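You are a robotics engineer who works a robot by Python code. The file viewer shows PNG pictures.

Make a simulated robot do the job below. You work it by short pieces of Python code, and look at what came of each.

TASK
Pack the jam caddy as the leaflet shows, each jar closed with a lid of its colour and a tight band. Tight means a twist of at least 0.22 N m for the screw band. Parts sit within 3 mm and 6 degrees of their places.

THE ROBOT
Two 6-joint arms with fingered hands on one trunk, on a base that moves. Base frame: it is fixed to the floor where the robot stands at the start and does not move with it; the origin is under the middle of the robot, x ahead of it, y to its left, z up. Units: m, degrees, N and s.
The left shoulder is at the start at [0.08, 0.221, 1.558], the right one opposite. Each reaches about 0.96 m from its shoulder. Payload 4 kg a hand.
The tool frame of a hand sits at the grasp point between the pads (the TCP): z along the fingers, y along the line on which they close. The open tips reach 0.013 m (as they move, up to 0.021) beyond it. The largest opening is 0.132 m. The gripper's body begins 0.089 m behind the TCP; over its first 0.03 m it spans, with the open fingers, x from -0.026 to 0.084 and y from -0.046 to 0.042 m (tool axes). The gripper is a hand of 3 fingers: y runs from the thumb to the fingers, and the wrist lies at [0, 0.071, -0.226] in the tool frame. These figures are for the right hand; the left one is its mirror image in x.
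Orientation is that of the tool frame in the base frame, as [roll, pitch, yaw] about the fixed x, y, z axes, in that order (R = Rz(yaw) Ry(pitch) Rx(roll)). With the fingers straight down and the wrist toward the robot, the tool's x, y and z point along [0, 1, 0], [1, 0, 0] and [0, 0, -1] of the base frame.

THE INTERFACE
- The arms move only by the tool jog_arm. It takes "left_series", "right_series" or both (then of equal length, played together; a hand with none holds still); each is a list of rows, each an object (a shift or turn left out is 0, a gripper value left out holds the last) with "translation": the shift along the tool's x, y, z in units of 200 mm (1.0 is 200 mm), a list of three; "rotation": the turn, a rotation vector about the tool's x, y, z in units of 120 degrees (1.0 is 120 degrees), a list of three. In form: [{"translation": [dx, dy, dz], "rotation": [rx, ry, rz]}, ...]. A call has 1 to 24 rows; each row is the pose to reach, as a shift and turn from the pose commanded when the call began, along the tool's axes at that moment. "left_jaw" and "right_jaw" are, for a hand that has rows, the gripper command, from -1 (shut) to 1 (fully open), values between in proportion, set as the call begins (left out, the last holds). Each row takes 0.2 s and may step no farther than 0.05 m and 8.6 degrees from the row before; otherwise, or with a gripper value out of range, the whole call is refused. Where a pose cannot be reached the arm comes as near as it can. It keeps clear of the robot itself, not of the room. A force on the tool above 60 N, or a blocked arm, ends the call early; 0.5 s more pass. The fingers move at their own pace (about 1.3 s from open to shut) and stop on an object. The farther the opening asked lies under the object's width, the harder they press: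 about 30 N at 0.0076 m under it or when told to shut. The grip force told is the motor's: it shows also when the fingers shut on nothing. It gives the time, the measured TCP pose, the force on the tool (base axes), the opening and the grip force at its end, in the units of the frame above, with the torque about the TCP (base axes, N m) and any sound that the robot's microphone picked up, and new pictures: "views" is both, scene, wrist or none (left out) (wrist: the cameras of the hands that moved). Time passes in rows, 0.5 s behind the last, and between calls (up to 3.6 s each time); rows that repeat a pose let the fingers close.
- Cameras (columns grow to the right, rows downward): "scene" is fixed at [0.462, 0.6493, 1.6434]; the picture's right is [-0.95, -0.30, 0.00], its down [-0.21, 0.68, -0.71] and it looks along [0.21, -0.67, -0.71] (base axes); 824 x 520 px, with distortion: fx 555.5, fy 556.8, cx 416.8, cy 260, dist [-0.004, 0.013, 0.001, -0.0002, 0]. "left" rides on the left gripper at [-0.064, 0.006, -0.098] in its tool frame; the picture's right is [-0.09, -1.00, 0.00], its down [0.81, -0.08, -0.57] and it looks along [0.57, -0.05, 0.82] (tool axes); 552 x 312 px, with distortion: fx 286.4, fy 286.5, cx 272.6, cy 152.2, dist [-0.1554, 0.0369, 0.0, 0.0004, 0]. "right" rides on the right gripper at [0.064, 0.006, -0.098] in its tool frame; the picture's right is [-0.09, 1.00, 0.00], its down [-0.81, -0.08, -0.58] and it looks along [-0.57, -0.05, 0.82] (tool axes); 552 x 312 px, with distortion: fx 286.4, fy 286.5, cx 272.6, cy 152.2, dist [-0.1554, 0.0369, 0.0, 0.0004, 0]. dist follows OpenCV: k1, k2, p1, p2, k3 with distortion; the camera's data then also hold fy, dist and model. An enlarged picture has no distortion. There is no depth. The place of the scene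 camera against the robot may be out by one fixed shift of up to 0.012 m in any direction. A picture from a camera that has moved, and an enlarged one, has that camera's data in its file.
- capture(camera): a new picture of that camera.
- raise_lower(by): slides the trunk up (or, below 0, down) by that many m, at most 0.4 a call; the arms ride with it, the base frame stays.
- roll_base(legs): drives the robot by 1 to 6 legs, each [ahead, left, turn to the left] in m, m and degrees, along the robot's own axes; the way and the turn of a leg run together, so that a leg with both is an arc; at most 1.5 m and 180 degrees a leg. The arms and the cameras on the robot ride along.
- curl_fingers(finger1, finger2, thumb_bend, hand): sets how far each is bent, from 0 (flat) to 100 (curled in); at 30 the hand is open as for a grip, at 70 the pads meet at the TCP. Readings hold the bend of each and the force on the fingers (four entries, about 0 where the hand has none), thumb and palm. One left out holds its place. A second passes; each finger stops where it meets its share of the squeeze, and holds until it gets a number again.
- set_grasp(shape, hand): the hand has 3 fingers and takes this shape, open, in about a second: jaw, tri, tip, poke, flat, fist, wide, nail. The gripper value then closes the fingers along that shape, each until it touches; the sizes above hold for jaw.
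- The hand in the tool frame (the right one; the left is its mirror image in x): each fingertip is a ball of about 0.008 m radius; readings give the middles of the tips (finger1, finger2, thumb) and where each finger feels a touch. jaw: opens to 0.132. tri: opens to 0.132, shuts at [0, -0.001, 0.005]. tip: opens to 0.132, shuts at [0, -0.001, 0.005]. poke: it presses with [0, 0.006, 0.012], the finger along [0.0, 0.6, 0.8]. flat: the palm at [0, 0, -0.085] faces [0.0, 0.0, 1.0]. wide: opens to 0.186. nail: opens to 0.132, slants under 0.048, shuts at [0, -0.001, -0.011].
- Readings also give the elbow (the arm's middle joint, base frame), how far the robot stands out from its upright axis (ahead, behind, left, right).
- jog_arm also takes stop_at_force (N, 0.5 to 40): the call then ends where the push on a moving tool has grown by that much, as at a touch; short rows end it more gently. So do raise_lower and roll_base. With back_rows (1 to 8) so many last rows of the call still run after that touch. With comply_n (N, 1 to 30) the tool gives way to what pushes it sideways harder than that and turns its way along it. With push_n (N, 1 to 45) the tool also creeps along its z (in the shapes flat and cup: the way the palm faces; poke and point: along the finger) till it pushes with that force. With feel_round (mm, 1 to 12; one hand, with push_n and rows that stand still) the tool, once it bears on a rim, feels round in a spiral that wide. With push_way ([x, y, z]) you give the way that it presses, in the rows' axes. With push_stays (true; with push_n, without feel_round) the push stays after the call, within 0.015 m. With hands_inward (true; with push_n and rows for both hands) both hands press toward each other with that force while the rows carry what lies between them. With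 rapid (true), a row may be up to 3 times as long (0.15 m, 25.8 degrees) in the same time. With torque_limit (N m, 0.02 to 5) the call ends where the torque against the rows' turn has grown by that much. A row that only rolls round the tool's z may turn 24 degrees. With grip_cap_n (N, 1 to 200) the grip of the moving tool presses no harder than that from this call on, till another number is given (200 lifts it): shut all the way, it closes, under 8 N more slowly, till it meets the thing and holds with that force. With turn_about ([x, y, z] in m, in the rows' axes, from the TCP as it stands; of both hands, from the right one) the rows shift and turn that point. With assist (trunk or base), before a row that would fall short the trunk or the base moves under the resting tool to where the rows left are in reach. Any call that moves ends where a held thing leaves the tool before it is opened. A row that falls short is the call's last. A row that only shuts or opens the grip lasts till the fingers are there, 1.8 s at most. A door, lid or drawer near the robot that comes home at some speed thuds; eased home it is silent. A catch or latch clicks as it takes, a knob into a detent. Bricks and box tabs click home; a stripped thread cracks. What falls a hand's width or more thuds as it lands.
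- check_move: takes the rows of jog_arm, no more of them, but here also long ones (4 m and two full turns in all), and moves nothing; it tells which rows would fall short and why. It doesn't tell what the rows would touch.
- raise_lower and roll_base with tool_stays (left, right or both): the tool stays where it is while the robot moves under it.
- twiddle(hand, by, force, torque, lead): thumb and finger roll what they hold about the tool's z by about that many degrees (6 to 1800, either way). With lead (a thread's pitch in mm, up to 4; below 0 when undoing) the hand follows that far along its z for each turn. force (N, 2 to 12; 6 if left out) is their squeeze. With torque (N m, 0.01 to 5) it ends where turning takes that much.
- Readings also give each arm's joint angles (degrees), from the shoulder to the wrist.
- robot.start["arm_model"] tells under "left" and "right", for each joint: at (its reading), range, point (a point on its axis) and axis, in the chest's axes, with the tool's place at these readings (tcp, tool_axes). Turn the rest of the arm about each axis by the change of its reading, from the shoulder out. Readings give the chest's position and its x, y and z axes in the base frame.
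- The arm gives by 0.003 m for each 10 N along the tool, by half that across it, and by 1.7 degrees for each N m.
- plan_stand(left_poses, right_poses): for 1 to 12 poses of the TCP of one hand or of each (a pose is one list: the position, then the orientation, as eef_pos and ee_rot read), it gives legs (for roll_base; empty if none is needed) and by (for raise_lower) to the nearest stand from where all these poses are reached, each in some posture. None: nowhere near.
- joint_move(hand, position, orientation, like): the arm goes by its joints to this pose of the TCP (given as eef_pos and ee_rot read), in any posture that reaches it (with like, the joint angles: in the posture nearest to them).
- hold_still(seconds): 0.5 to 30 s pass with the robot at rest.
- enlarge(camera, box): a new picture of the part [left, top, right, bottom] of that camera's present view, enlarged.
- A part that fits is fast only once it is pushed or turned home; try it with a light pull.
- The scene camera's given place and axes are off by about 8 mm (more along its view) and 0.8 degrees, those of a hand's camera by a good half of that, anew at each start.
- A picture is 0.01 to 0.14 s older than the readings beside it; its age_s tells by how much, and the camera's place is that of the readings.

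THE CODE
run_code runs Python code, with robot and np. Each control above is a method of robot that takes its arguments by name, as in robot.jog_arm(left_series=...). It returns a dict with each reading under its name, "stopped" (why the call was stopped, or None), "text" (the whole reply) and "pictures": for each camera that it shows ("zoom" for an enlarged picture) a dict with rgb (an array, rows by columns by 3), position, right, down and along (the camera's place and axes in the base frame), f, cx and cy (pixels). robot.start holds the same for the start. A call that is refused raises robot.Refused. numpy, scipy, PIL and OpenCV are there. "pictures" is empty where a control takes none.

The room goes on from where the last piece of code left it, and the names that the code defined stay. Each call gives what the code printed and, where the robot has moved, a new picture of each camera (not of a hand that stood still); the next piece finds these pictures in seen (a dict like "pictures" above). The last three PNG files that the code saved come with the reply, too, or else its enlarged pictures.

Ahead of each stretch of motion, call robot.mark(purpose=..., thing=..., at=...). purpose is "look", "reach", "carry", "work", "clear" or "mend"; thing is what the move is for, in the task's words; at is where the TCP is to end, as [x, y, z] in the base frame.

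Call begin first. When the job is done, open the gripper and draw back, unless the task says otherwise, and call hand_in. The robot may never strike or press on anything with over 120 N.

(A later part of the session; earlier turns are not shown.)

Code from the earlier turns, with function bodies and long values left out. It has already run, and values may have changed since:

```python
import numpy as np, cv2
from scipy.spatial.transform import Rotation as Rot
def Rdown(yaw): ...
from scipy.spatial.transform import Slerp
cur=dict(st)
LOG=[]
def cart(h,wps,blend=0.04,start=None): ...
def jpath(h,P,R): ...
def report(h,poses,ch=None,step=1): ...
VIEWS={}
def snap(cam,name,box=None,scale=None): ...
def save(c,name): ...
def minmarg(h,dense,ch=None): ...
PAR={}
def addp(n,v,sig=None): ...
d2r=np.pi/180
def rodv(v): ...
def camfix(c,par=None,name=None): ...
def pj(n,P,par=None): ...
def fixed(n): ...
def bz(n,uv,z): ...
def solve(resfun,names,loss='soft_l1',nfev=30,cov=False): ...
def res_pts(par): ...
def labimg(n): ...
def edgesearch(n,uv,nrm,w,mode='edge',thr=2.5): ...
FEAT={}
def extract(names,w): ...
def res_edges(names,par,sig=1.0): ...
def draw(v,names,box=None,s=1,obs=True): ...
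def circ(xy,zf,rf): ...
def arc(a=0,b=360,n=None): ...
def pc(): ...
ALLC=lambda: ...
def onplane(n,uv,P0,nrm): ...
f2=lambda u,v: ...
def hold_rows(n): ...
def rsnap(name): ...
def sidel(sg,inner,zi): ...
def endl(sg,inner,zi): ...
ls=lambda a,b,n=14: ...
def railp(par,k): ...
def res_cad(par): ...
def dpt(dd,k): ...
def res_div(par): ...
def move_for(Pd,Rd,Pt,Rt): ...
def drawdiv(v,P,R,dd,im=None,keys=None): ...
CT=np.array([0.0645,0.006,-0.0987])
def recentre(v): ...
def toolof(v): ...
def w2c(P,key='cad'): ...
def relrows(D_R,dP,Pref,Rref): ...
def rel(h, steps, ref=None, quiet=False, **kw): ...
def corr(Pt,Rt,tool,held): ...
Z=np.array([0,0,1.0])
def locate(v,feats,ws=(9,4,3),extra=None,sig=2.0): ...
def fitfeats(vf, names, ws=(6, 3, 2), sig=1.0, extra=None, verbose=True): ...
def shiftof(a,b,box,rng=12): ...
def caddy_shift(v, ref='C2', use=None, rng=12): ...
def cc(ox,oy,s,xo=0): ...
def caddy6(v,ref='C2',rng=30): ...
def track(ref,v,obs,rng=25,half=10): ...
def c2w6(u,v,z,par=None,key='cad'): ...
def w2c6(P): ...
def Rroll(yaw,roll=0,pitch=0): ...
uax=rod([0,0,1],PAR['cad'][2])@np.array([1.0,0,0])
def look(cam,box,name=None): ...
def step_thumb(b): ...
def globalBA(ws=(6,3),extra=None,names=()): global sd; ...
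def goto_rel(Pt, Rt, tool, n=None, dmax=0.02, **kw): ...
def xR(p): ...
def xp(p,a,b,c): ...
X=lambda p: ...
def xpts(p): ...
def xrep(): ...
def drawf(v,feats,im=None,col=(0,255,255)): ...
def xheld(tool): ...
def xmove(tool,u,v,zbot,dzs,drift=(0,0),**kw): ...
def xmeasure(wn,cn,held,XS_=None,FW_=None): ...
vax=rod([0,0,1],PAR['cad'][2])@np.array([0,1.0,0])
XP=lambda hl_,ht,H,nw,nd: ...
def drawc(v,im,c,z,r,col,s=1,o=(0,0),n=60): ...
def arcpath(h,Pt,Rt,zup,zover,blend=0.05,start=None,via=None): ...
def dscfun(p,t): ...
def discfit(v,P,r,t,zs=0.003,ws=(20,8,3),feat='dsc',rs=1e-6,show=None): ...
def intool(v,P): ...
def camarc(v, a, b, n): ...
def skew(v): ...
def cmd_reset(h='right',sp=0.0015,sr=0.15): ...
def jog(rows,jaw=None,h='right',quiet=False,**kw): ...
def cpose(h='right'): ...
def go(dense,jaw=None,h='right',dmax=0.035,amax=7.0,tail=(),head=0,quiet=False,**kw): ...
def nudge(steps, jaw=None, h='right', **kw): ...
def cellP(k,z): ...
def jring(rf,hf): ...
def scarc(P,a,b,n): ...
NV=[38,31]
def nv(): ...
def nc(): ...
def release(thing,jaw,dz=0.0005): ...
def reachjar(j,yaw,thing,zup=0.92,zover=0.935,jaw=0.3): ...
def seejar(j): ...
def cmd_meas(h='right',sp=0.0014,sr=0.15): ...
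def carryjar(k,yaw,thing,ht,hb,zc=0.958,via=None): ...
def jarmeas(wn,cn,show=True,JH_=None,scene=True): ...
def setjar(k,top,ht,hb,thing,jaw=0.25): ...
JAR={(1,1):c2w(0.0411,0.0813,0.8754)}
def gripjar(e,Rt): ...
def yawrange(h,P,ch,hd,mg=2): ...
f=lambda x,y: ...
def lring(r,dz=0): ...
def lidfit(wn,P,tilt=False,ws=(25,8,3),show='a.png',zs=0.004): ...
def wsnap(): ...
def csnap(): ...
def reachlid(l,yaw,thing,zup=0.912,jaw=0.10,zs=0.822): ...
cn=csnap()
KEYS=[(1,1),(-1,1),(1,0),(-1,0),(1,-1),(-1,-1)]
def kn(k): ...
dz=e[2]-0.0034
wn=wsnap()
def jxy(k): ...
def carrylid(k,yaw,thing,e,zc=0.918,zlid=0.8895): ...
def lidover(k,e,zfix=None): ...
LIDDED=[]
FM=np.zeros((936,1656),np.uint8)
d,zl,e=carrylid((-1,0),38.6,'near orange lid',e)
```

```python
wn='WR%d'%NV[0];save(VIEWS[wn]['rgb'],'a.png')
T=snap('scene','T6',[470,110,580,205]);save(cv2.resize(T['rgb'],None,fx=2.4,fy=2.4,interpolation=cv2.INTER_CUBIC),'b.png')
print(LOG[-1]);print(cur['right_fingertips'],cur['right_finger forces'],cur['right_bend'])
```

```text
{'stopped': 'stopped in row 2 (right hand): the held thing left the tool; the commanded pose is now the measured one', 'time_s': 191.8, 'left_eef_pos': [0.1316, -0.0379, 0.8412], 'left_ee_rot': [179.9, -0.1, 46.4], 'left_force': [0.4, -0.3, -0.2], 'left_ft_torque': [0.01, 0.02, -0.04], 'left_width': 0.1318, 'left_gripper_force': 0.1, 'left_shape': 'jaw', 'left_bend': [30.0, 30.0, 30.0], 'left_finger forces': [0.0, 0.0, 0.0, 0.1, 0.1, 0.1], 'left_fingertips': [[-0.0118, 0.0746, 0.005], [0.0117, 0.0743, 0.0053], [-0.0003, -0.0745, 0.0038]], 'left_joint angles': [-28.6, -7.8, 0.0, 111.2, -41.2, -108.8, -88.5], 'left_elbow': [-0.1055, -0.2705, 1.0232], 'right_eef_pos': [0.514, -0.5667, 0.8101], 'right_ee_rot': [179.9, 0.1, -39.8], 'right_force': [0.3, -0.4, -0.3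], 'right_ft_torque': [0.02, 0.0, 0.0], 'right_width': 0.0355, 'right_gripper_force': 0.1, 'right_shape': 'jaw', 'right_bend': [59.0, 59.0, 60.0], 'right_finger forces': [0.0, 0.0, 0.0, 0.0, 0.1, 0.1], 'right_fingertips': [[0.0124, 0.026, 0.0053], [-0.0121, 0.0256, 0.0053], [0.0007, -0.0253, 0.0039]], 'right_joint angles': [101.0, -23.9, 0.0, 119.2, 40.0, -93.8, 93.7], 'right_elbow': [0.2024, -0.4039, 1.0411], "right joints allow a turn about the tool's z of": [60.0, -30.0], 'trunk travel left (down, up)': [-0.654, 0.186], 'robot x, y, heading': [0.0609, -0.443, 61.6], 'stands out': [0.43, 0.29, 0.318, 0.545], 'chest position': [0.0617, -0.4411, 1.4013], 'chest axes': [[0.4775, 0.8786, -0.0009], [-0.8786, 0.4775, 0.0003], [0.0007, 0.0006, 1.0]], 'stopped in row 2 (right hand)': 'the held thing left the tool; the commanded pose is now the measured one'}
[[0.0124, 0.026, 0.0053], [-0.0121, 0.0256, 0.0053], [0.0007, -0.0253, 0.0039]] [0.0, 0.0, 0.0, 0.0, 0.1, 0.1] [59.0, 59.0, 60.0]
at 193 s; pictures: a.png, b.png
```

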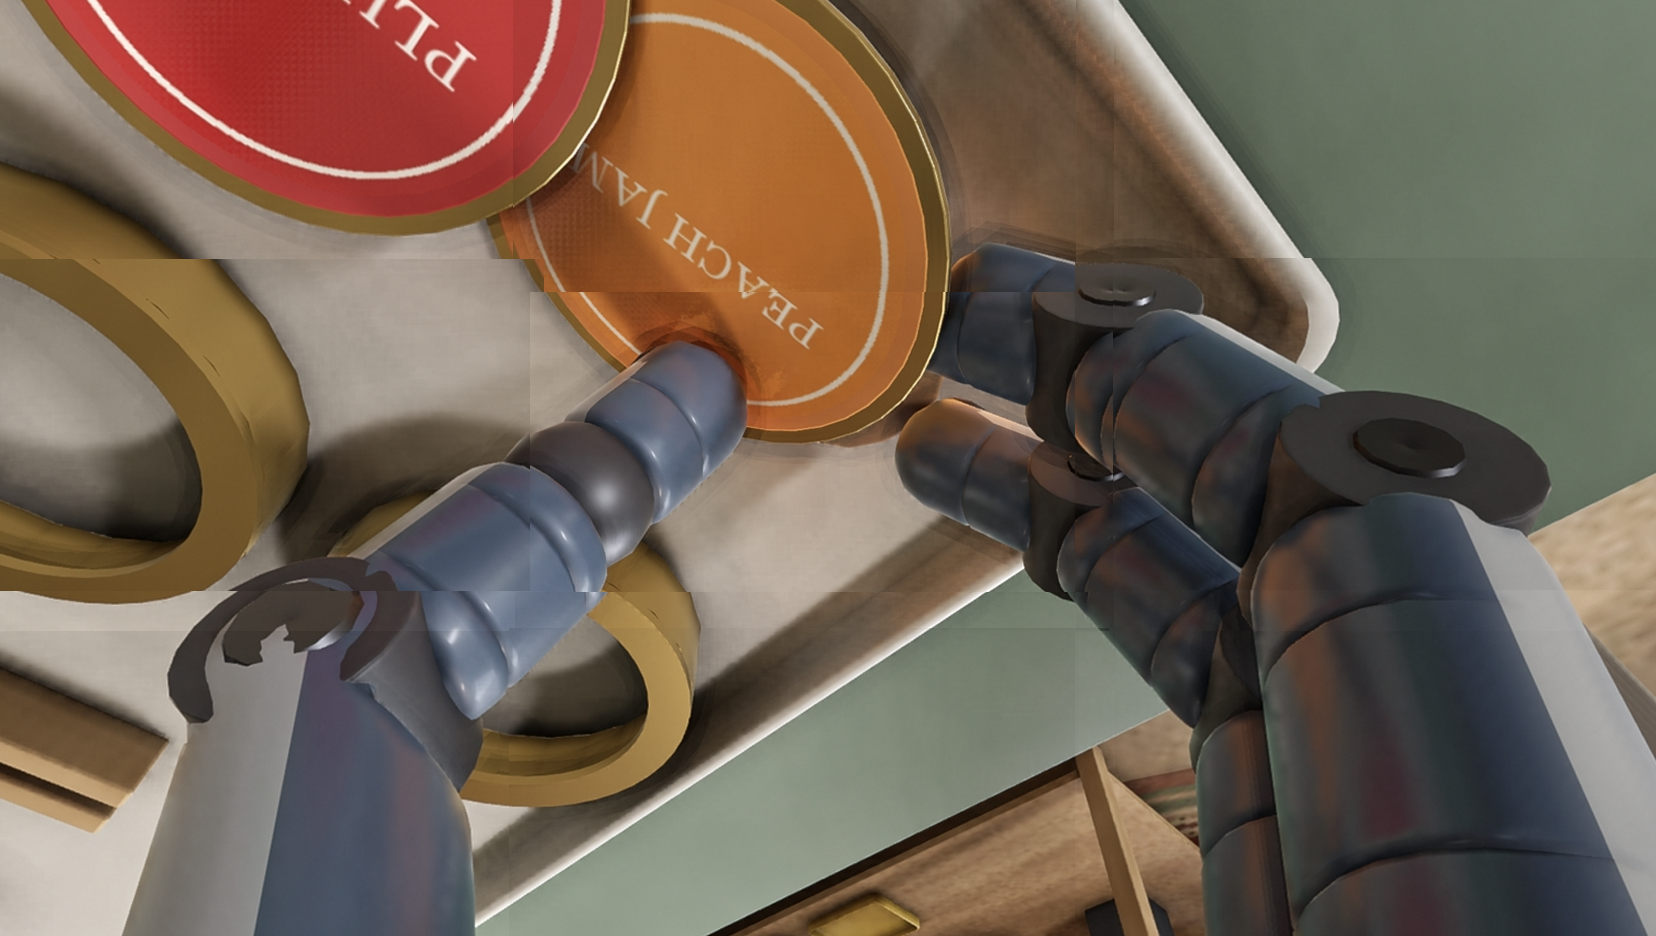

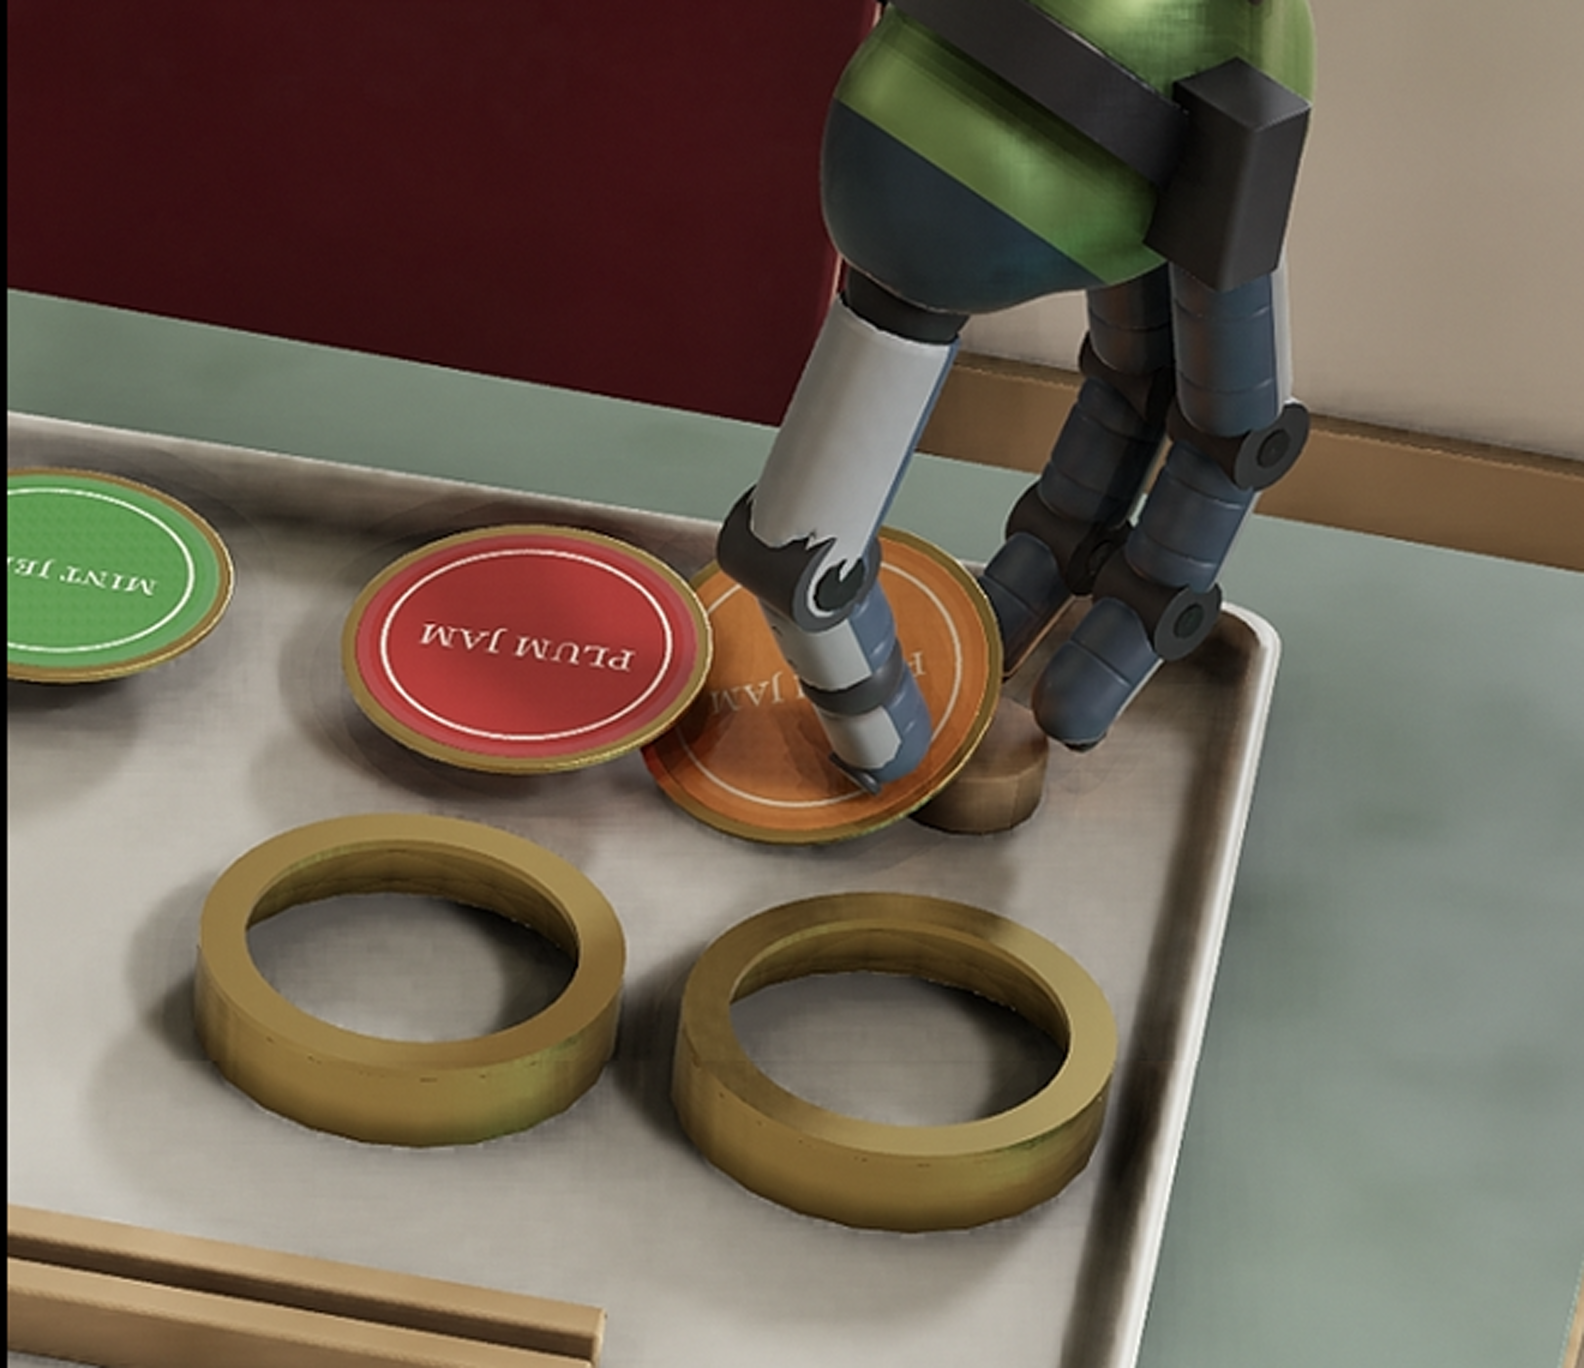

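```python
wn=wsnap();T=snap('scene','T6',[470,110,580,205])
addp('lq',[0.535,-0.572,0.801,0,0],[0.02,0.02,0.02,1,1])
def lqR(p): return rodv(np.r_[p['lq'][3:],0])
def lqring(r,dz=0):
    def fun(p,t): return p['lq'][:3]+np.stack([r*np.cos(t),r*np.sin(t),np.full(len(t),dz)],1)@lqR(p).T
    return fun
FEAT['Qw']=(lqring(0.0254),{},'ridge');FEAT['Qo']=(lqring(0.0329,-0.0004),{},'edge')
ptsW=[(665,15),(740,30),(810,78),(860,150),(884,240),(878,320),(845,378),(790,403),(530,225),(560,280),(615,340)]
ptsS=[(893/2.4,565/2.4),(940/2.4,605/2.4),(959/2.4,660/2.4),(945/2.4,720/2.4),(830/2.4,803/2.4),(760/2.4,800/2.4),(700/2.4,770/2.4),(678/2.4,730/2.4),(722/2.4,595/2.4)]
tt=np.linspace(0,2*np.pi,1440)
def rs(p):
    out=[]
    for v,pts in ((wn,ptsW),('T6',ptsS)):
        uv=pj(v,FEAT['Qw'][0](p,tt),p)
        for q in pts:
            i=np.argmin(np.linalg.norm(uv[:-1]-q,axis=1));d=uv[i+1]-uv[i];d/=np.linalg.norm(d);out.append((d[0]*(q[1]-uv[i][1])-d[1]*(q[0]-uv[i][0]))/3)
    return np.array(out)
PAR['lq'][3:]=[-0.3,0.3];solve(rs,['lq'],nfev=100);print(PAR['lq'],rs(PAR)*3)
t=np.radians(np.arange(0,360,6.))
fitfeats({wn:{'Qw':t},'T6':{'Qw':t}},['lq','v_'+wn],ws=(4,2))
n=lqR(PAR)[:,2];print(PAR['lq'],'normal',n,'tilt',np.degrees(np.arccos(n[2])),'downhill az',np.degrees(np.arctan2(n[1],n[0])))
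E=FEAT['Qo'][0](PAR,t);print('low',E[E[:,2].argmin()],'high',E[E[:,2].argmax()])
tool=toolof(wn);tips=tool[0]+np.array(cur['right_fingertips'])@tool[1].T
for q in tips:
    l=lqR(PAR).T@(q-PAR['lq'][:3]);print('tip',q,'in lid frame',np.round(l*1000,1),'r',np.hypot(*l[:2])*1000)
save(drawf(wn,{'Qw':t,'Qo':t}),'a.png');save(cv2.resize(drawf('T6',{'Qw':t,'Qo':t})[150:420,200:600],None,fx=3.5,fy=3.5,interpolation=cv2.INTER_CUBIC),'b.png')
```

```text
[ 0.5417 -0.5694  0.8024 -0.3384  0.2243] [-2.0339  2.7034  3.8595  0.5462 -4.1288 -1.9036  3.4247  0.9739  5.7207  0.956  -4.108   3.8076  1.6664  1.6677  3.3161  5.8362  3.8406  2.2084 -0.8768
  2.2528]
fit n 74 med 0.45 {'lq': [0.11, 0.39, 0.29, 4.0, 4.75]}
[ 0.5412 -0.5686  0.803  -0.3829  0.1828] normal [0.1774 0.3715 0.9113] tilt 24.31202815099202 downhill az 64.48170602806077
low [ 0.5533 -0.5413  0.7891] high [ 0.529  -0.5962  0.8162]
tip [ 0.5072 -0.5936  0.8053] in lid frame [-33.  -22.9 -13.2] r 40.18021590233084
tip [ 0.4886 -0.5776  0.8053] in lid frame [-51.8  -7.4 -10.5] r 52.3727452797533
tip [ 0.531  -0.5467  0.8068] in lid frame [-11.5  19.3   9.8] r 22.429467398729173
at 193 s; pictures: a.png, b.png
```

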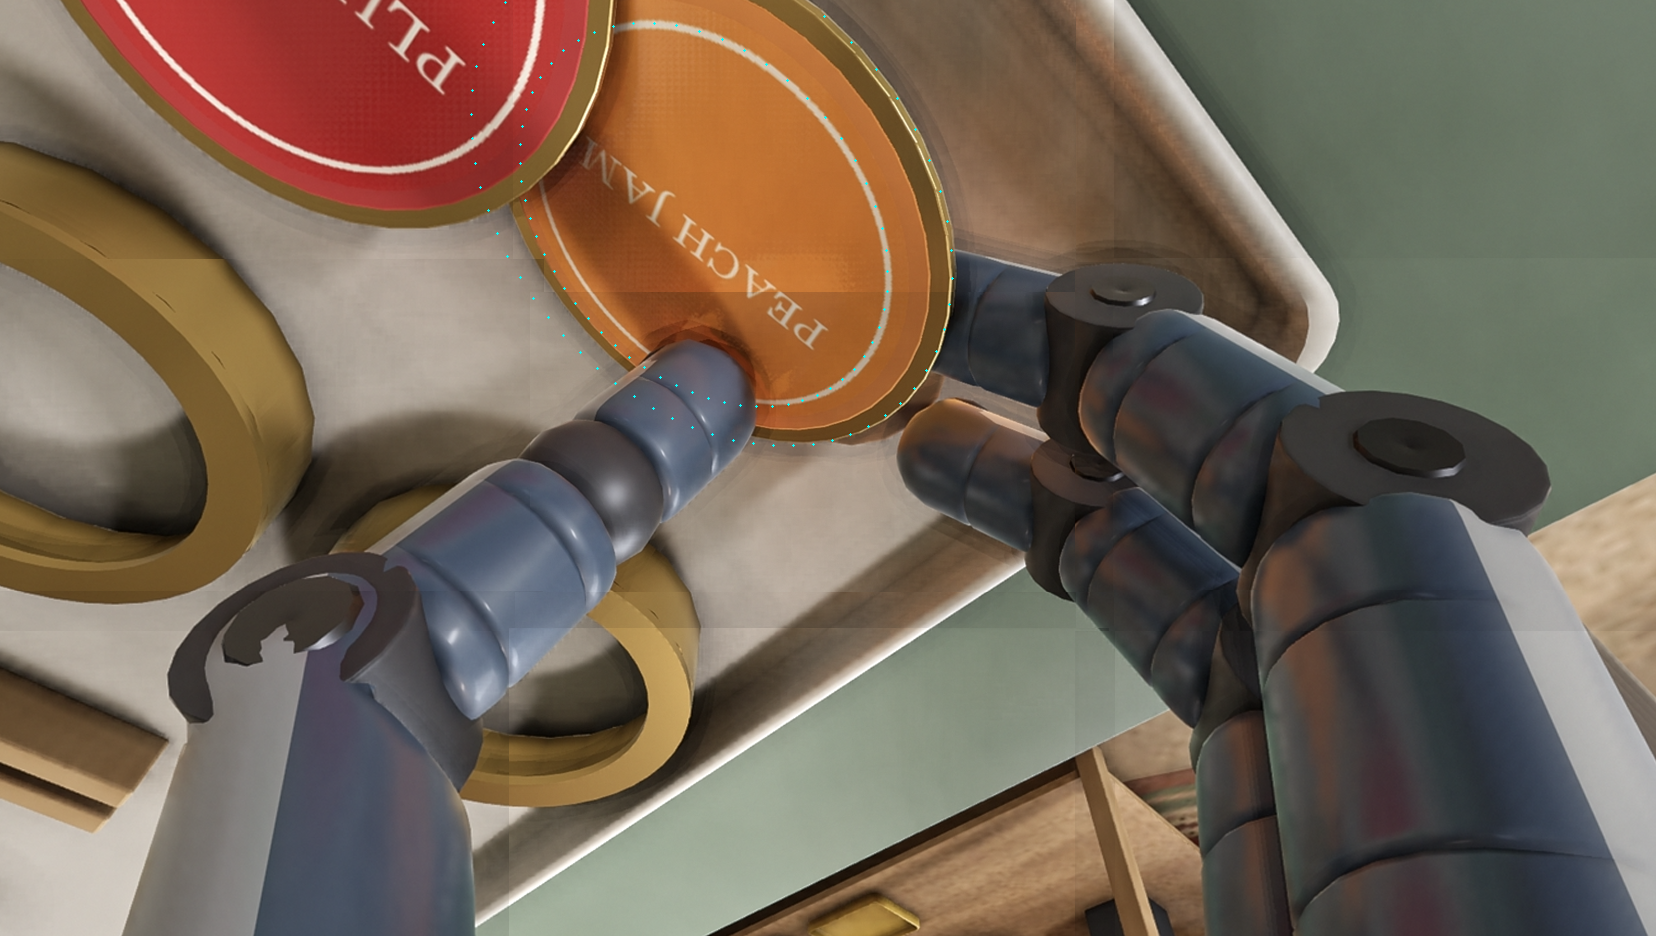

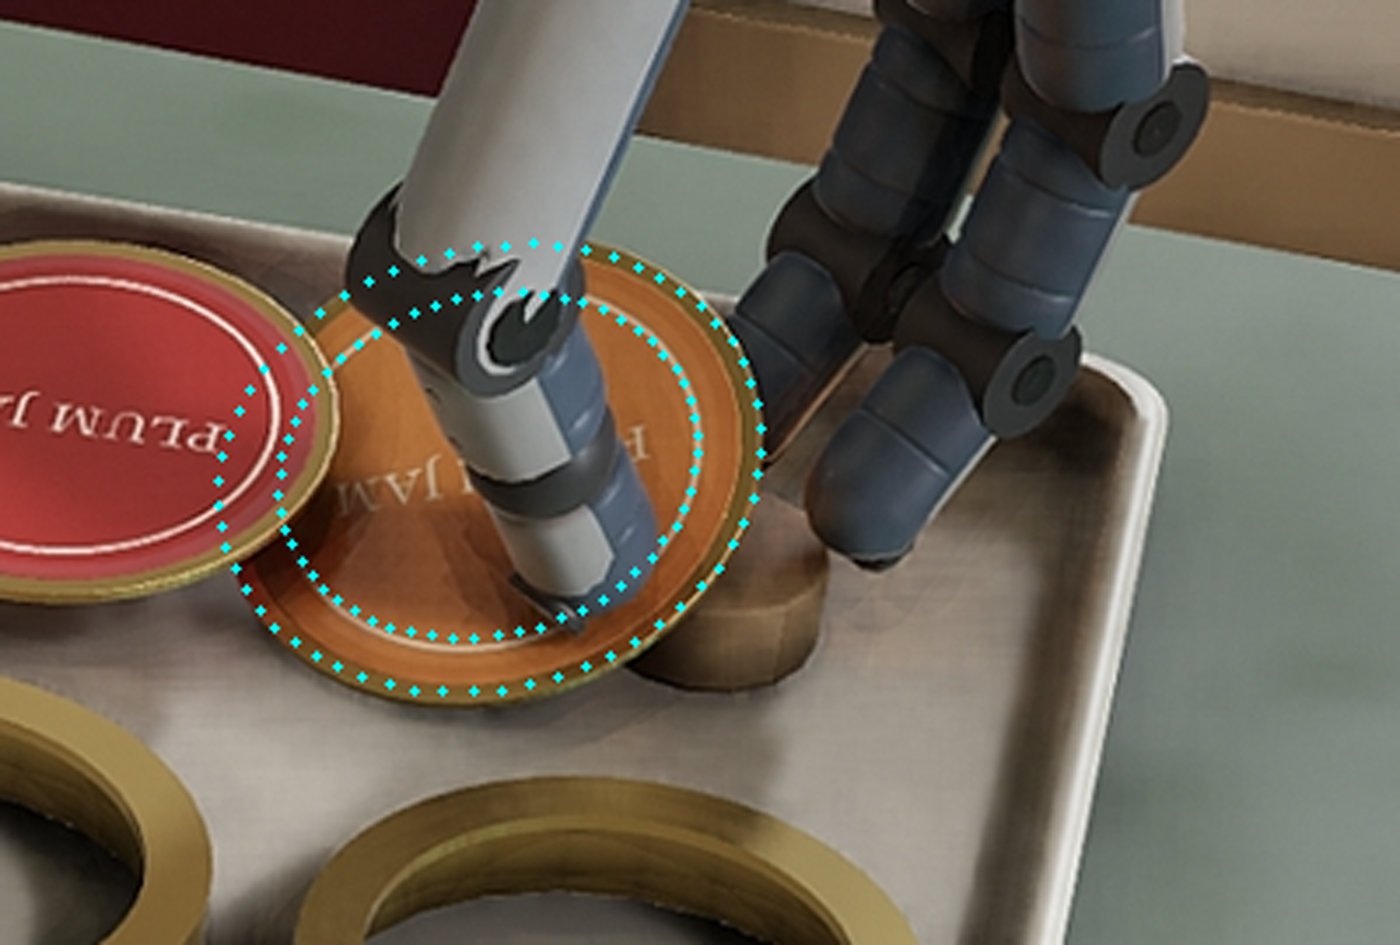

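```python
ptsW=[(660,22),(750,40),(820,95),(866,165),(888,250),(880,325),(845,380),(790,403),(545,200),(562,265),(610,330)]
ptsS=[(200+x/3.5,150+y/3.5) for x,y in [(600,298),(660,330),(697,410),(690,510),(530,640),(450,650),(370,628),(305,570)]]
PAR['v_'+wn]=recentre(wn).copy()
def rs(p):
    out=[]
    for v,pts in ((wn,ptsW),('T6',ptsS)):
        uv=pj(v,FEAT['Qw'][0](p,tt),p)
        for q in pts:
            i=np.argmin(np.linalg.norm(uv[:-1]-q,axis=1));d=uv[i+1]-uv[i];d/=np.linalg.norm(d);out.append((d[0]*(q[1]-uv[i][1])-d[1]*(q[0]-uv[i][0]))/(3 if v==wn else 1))
    return np.array(out)
for i in range(3): solve(rs,['lq'],loss='linear',nfev=100)
print(PAR['lq'],rs(PAR))
fitfeats({wn:{'Qw':t},'T6':{'Qw':t}},['lq','v_'+wn],ws=(6,4,2),sig=2)
def lqrep(wn):
    t=np.radians(np.arange(0,360,6.))
    n=lqR(PAR)[:,2];print(PAR['lq'],'normal',n,'tilt',np.degrees(np.arccos(n[2])),'downhill az',np.degrees(np.arctan2(n[1],n[0])))
    E=FEAT['Qo'][0](PAR,t);print('low',E[E[:,2].argmin()],'high',E[E[:,2].argmax()])
    tool=toolof(wn);tips=tool[0]+np.array(cur['right_fingertips'])@tool[1].T
    for q in tips:
        l=lqR(PAR).T@(q-PAR['lq'][:3]);print('tip',q,'in lid frame',np.round(l*1000,1),'r',np.hypot(*l[:2])*1000)
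lqrep(wn)
save(drawf(wn,{'Qw':t,'Qo':t}),'a.png');save(cv2.resize(drawf('T6',{'Qw':t,'Qo':t})[150:420,200:600],None,fx=3.5,fy=3.5,interpolation=cv2.INTER_CUBIC),'b.png')
for uv in [(200+735/3.5,150+690/3.5),(200+828/3.5,150+620/3.5)]: print('stand foot',bz('T6',uv,0.7867))
for z in (0.797,0.799,0.80): print('stand top',bz('T6',(200+740/3.5,150+618/3.5),z),bz('T6',(200+829/3.5,150+560/3.5),z))
```

```text
[ 0.5406 -0.5695  0.8018 -0.4001  0.2446] [-0.5919  1.4835  1.3712  0.584  -0.8359 -1.3076 -0.6046 -0.7206  0.0439  2.1689  1.3895  2.3229  2.9188  0.0148  1.5342  1.7072  1.7775  0.7961  0.2921]
fit n 90 med 0.21 {'lq': [0.18, 0.39, 0.31, 4.99, 5.96]}
[ 0.5411 -0.5694  0.8022 -0.4504  0.2175] normal [0.2085 0.4318 0.8775] tilt 28.655099994630696 downhill az 64.22552871403025
low [ 0.5526 -0.5432  0.7861] high [ 0.5293 -0.596   0.8176]
tip [ 0.5077 -0.5937  0.8055] in lid frame [-32.1 -21.7 -14.6] r 38.72568429323657
tip [ 0.4892 -0.5777  0.8055] in lid frame [-51.   -6.4 -11.6] r 51.38618048093027
tip [ 0.5316 -0.5468  0.8069] in lid frame [-11.4  18.8  11.9] r 21.945205479575485
stand foot [ 0.5062 -0.5536  0.7867]
stand foot [ 0.4973 -0.5712  0.7867]
stand top [ 0.5071 -0.5539  0.797 ] [ 0.4985 -0.5689  0.797 ]
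stand top [ 0.507  -0.5511  0.799 ] [ 0.4984 -0.566   0.799 ]
stand top [ 0.507  -0.5496  0.8   ] [ 0.4983 -0.5646  0.8   ]
at 193 s; pictures: a.png, b.png
```

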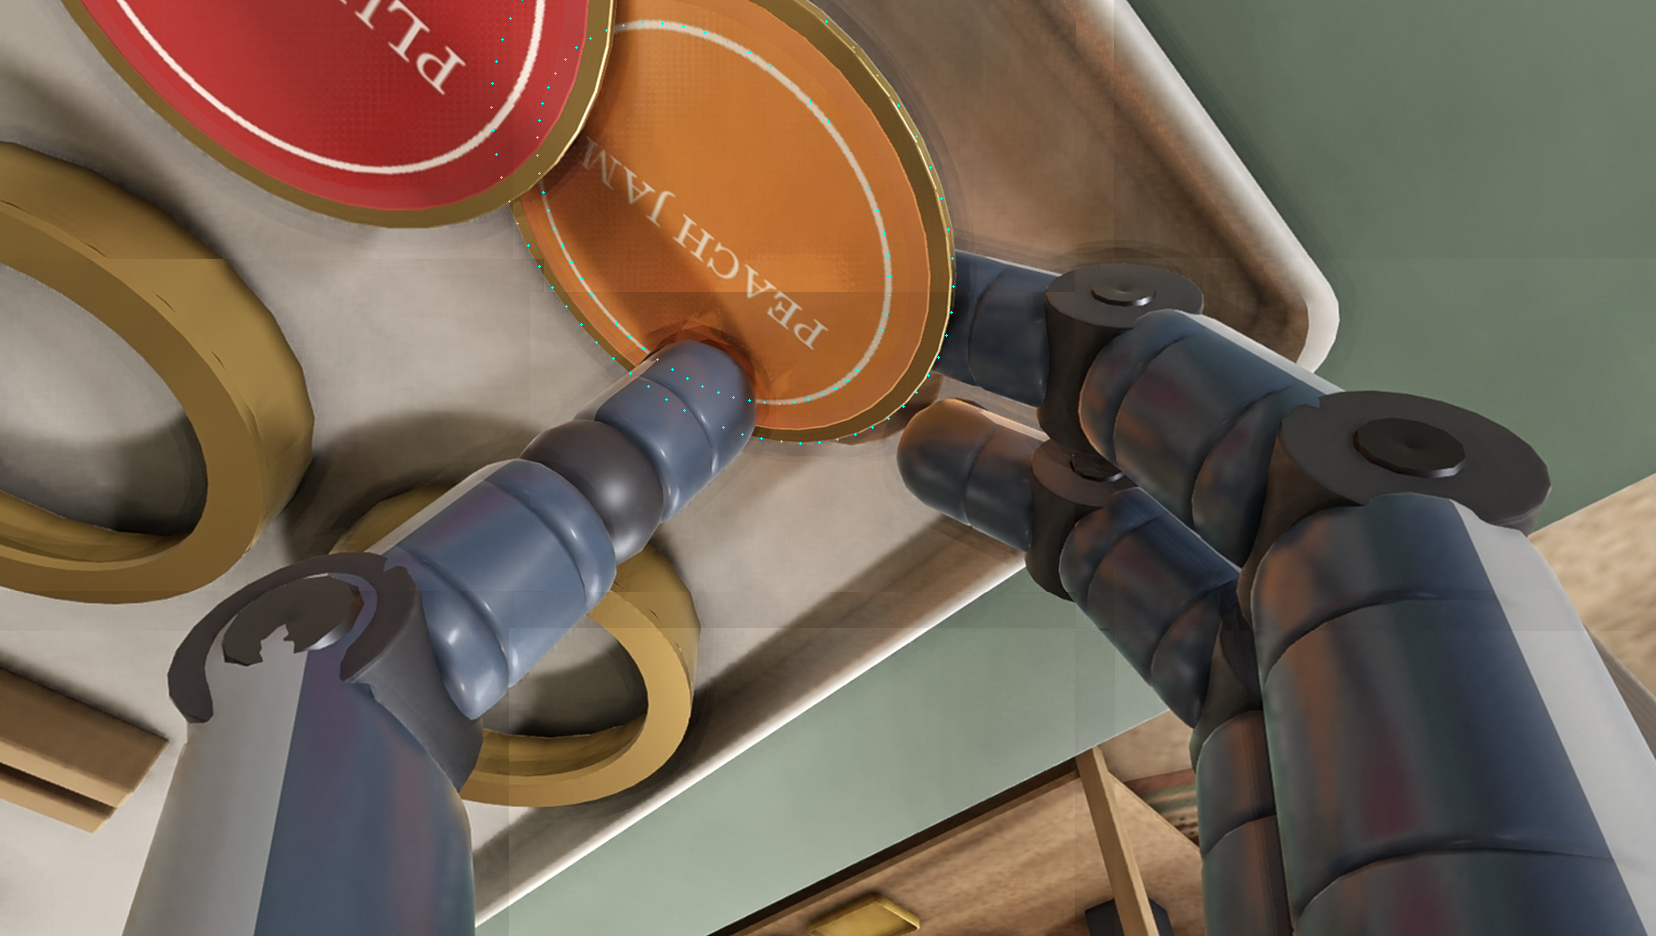

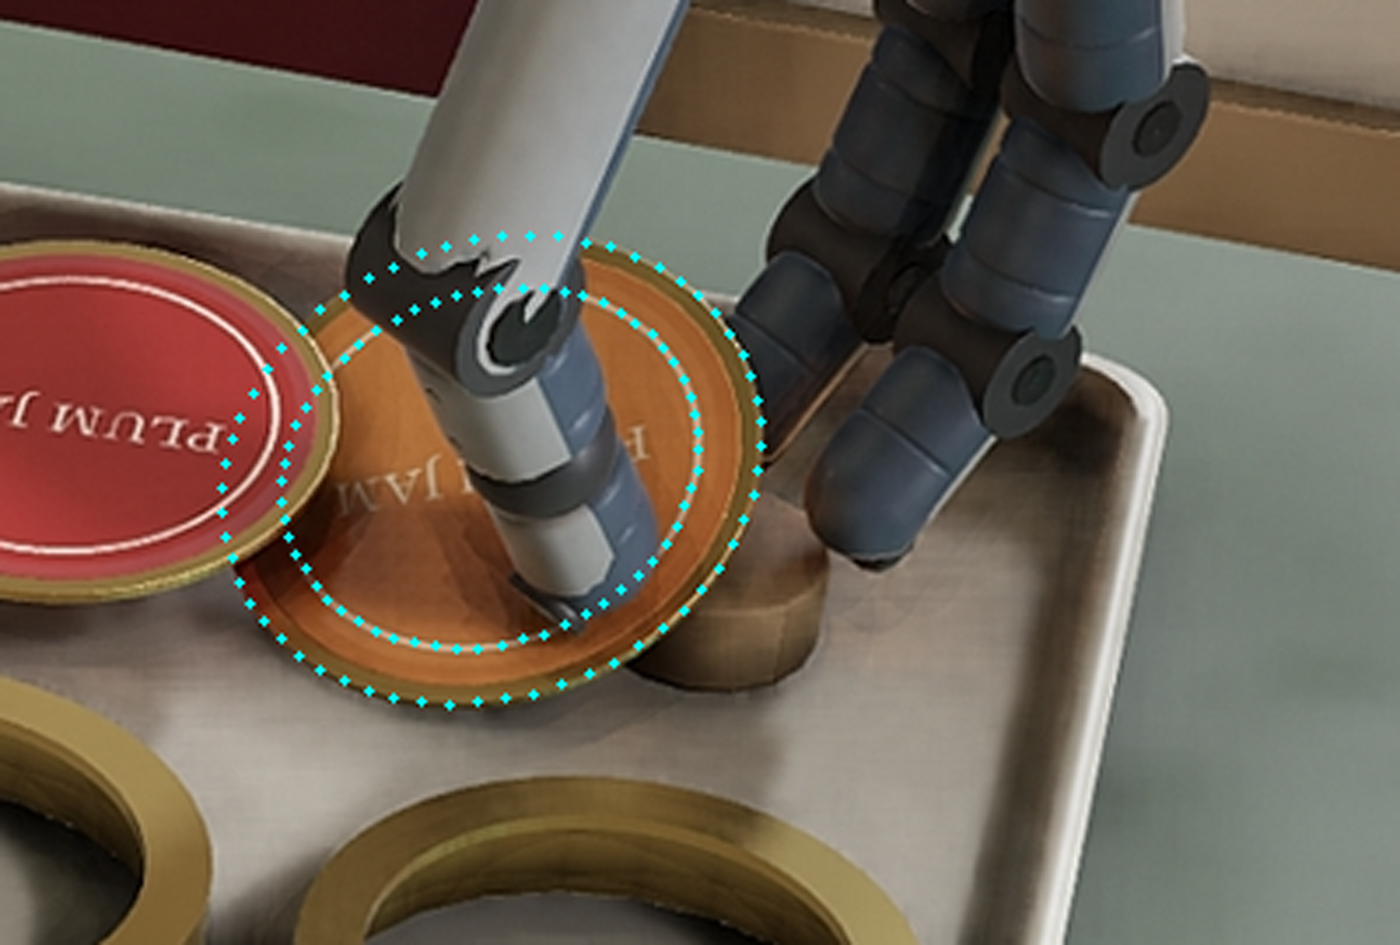

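```python
Q6=PAR['lq'].copy()
u=bz('T6',(527/2.4,643/2.4),0.8021);print(u)
addp('lq',np.r_[u,0,0],[0.02,0.02,0.004,0.3,0.3])
fitfeats({'T6':{'Qw':t}},['lq'],ws=(4,2),sig=1);print(PAR['lq'])
fitfeats({wn:{'Qw':t},'T6':{'Qw':t}},['lq'],ws=(20,8,4,2),sig=2);print(PAR['lq'],PAR['l5'])
save(drawf(wn,{'Qw':t,'Qo':t})[:500,:1100],'a.png');save(cv2.resize(drawf('T6',{'Qw':t,'Qo':t})[180:370,100:460],None,fx=4.5,fy=4.5,interpolation=cv2.INTER_CUBIC),'b.png')
Q5=PAR['lq'].copy()
```

```text
[ 0.5924 -0.566   0.8021]
fit n 42 med 0.47 {'lq': [0.51, 4.27, 2.96, 8.75, 9.23]}
[ 0.5931 -0.5663  0.8013 -0.0602  0.0237]
fit n 84 med 0.47 {'lq': [0.06, 0.13, 0.14, 7.57, 8.98]}
[ 0.5923 -0.5656  0.8024 -0.1144  0.054 ] [ 0.5913 -0.5663]
at 193 s; pictures: a.png, b.png
```

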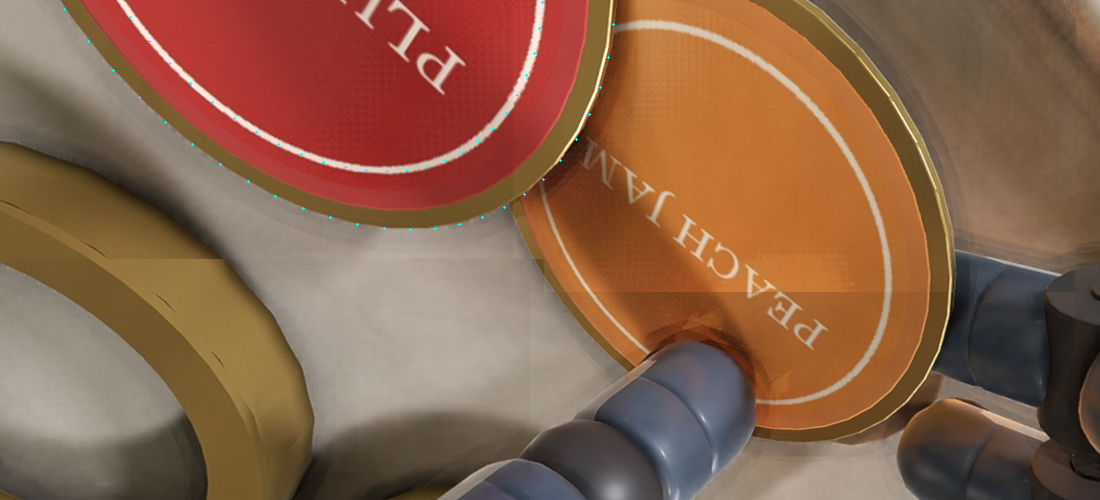

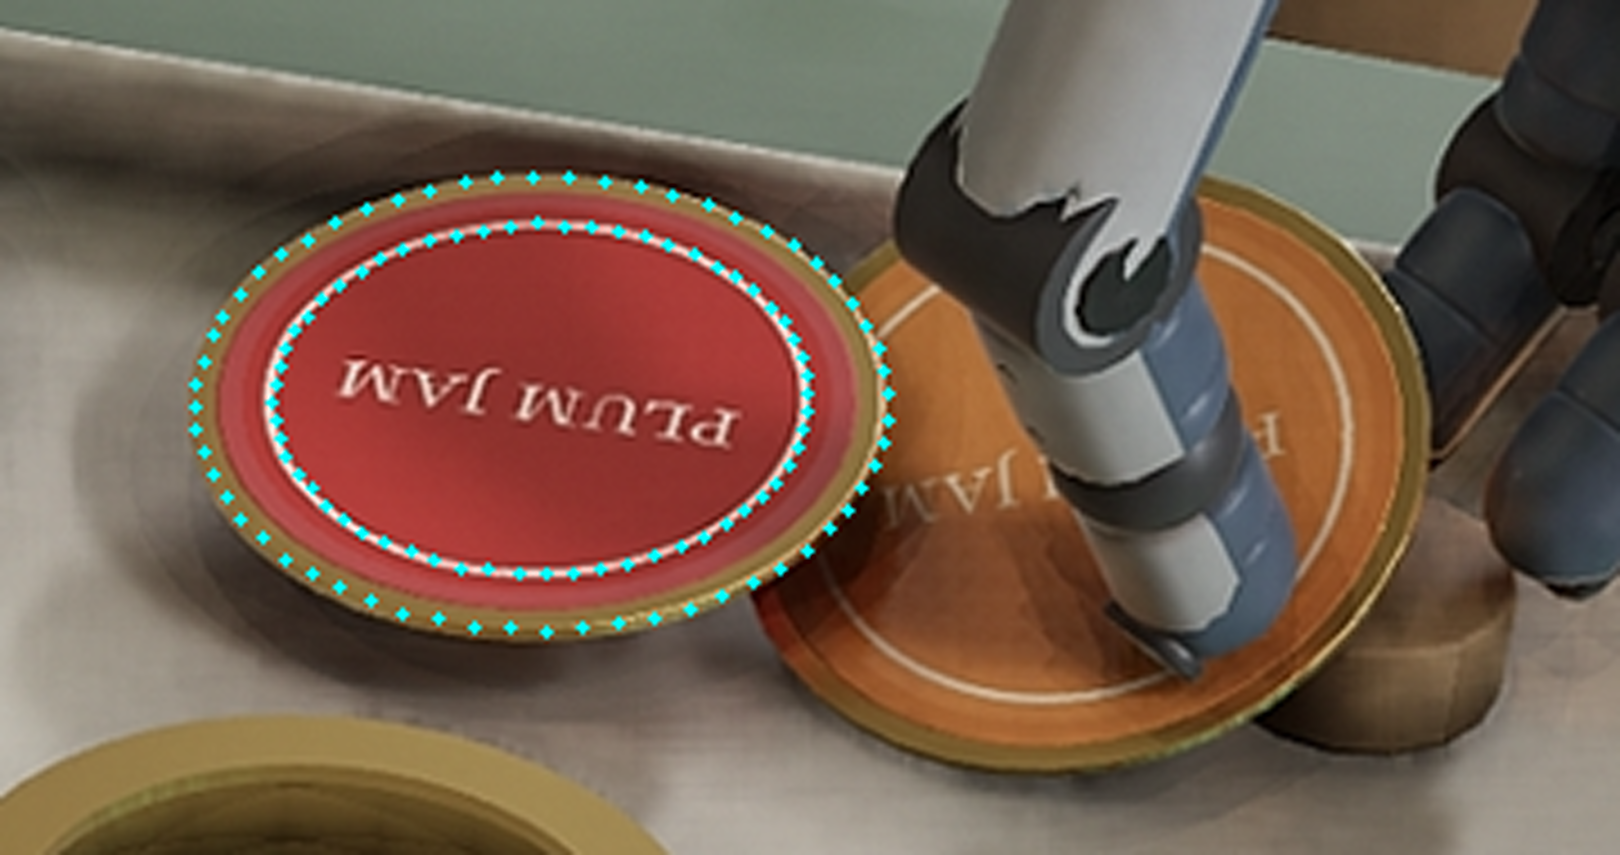

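```python
cmd_reset()
P0,R0=cpose()
robot.mark(purpose='mend',thing='slipped orange lid',at=[float(x) for x in P0+Z*0.025])
r=nudge([Z*0.001,Z*0.003,Z*0.008,Z*0.015,Z*0.022,Z*0.025],jaw=0.12)
wn=wsnap();T=snap('scene','T7',[470,110,580,205])
save(VIEWS[wn]['rgb'],'a.png');save(cv2.resize(T['rgb'][120:450,60:600],None,fx=3,fy=3,interpolation=cv2.INTER_CUBIC),'b.png')
```

```text
t 196.9 stop None
  right [0.5144, -0.5656, 0.8342] [-180.0, 0.2, -39.6] F [0.8, 0.8, 0.2] T [0.0, -0.01, -0.05] w 0.074 g 0.2 q [100.8, -23.8, 0.0, 123.0, 40.4, -96.9, 96.2]
at 197 s; pictures: scene, right, a.png, b.png
```

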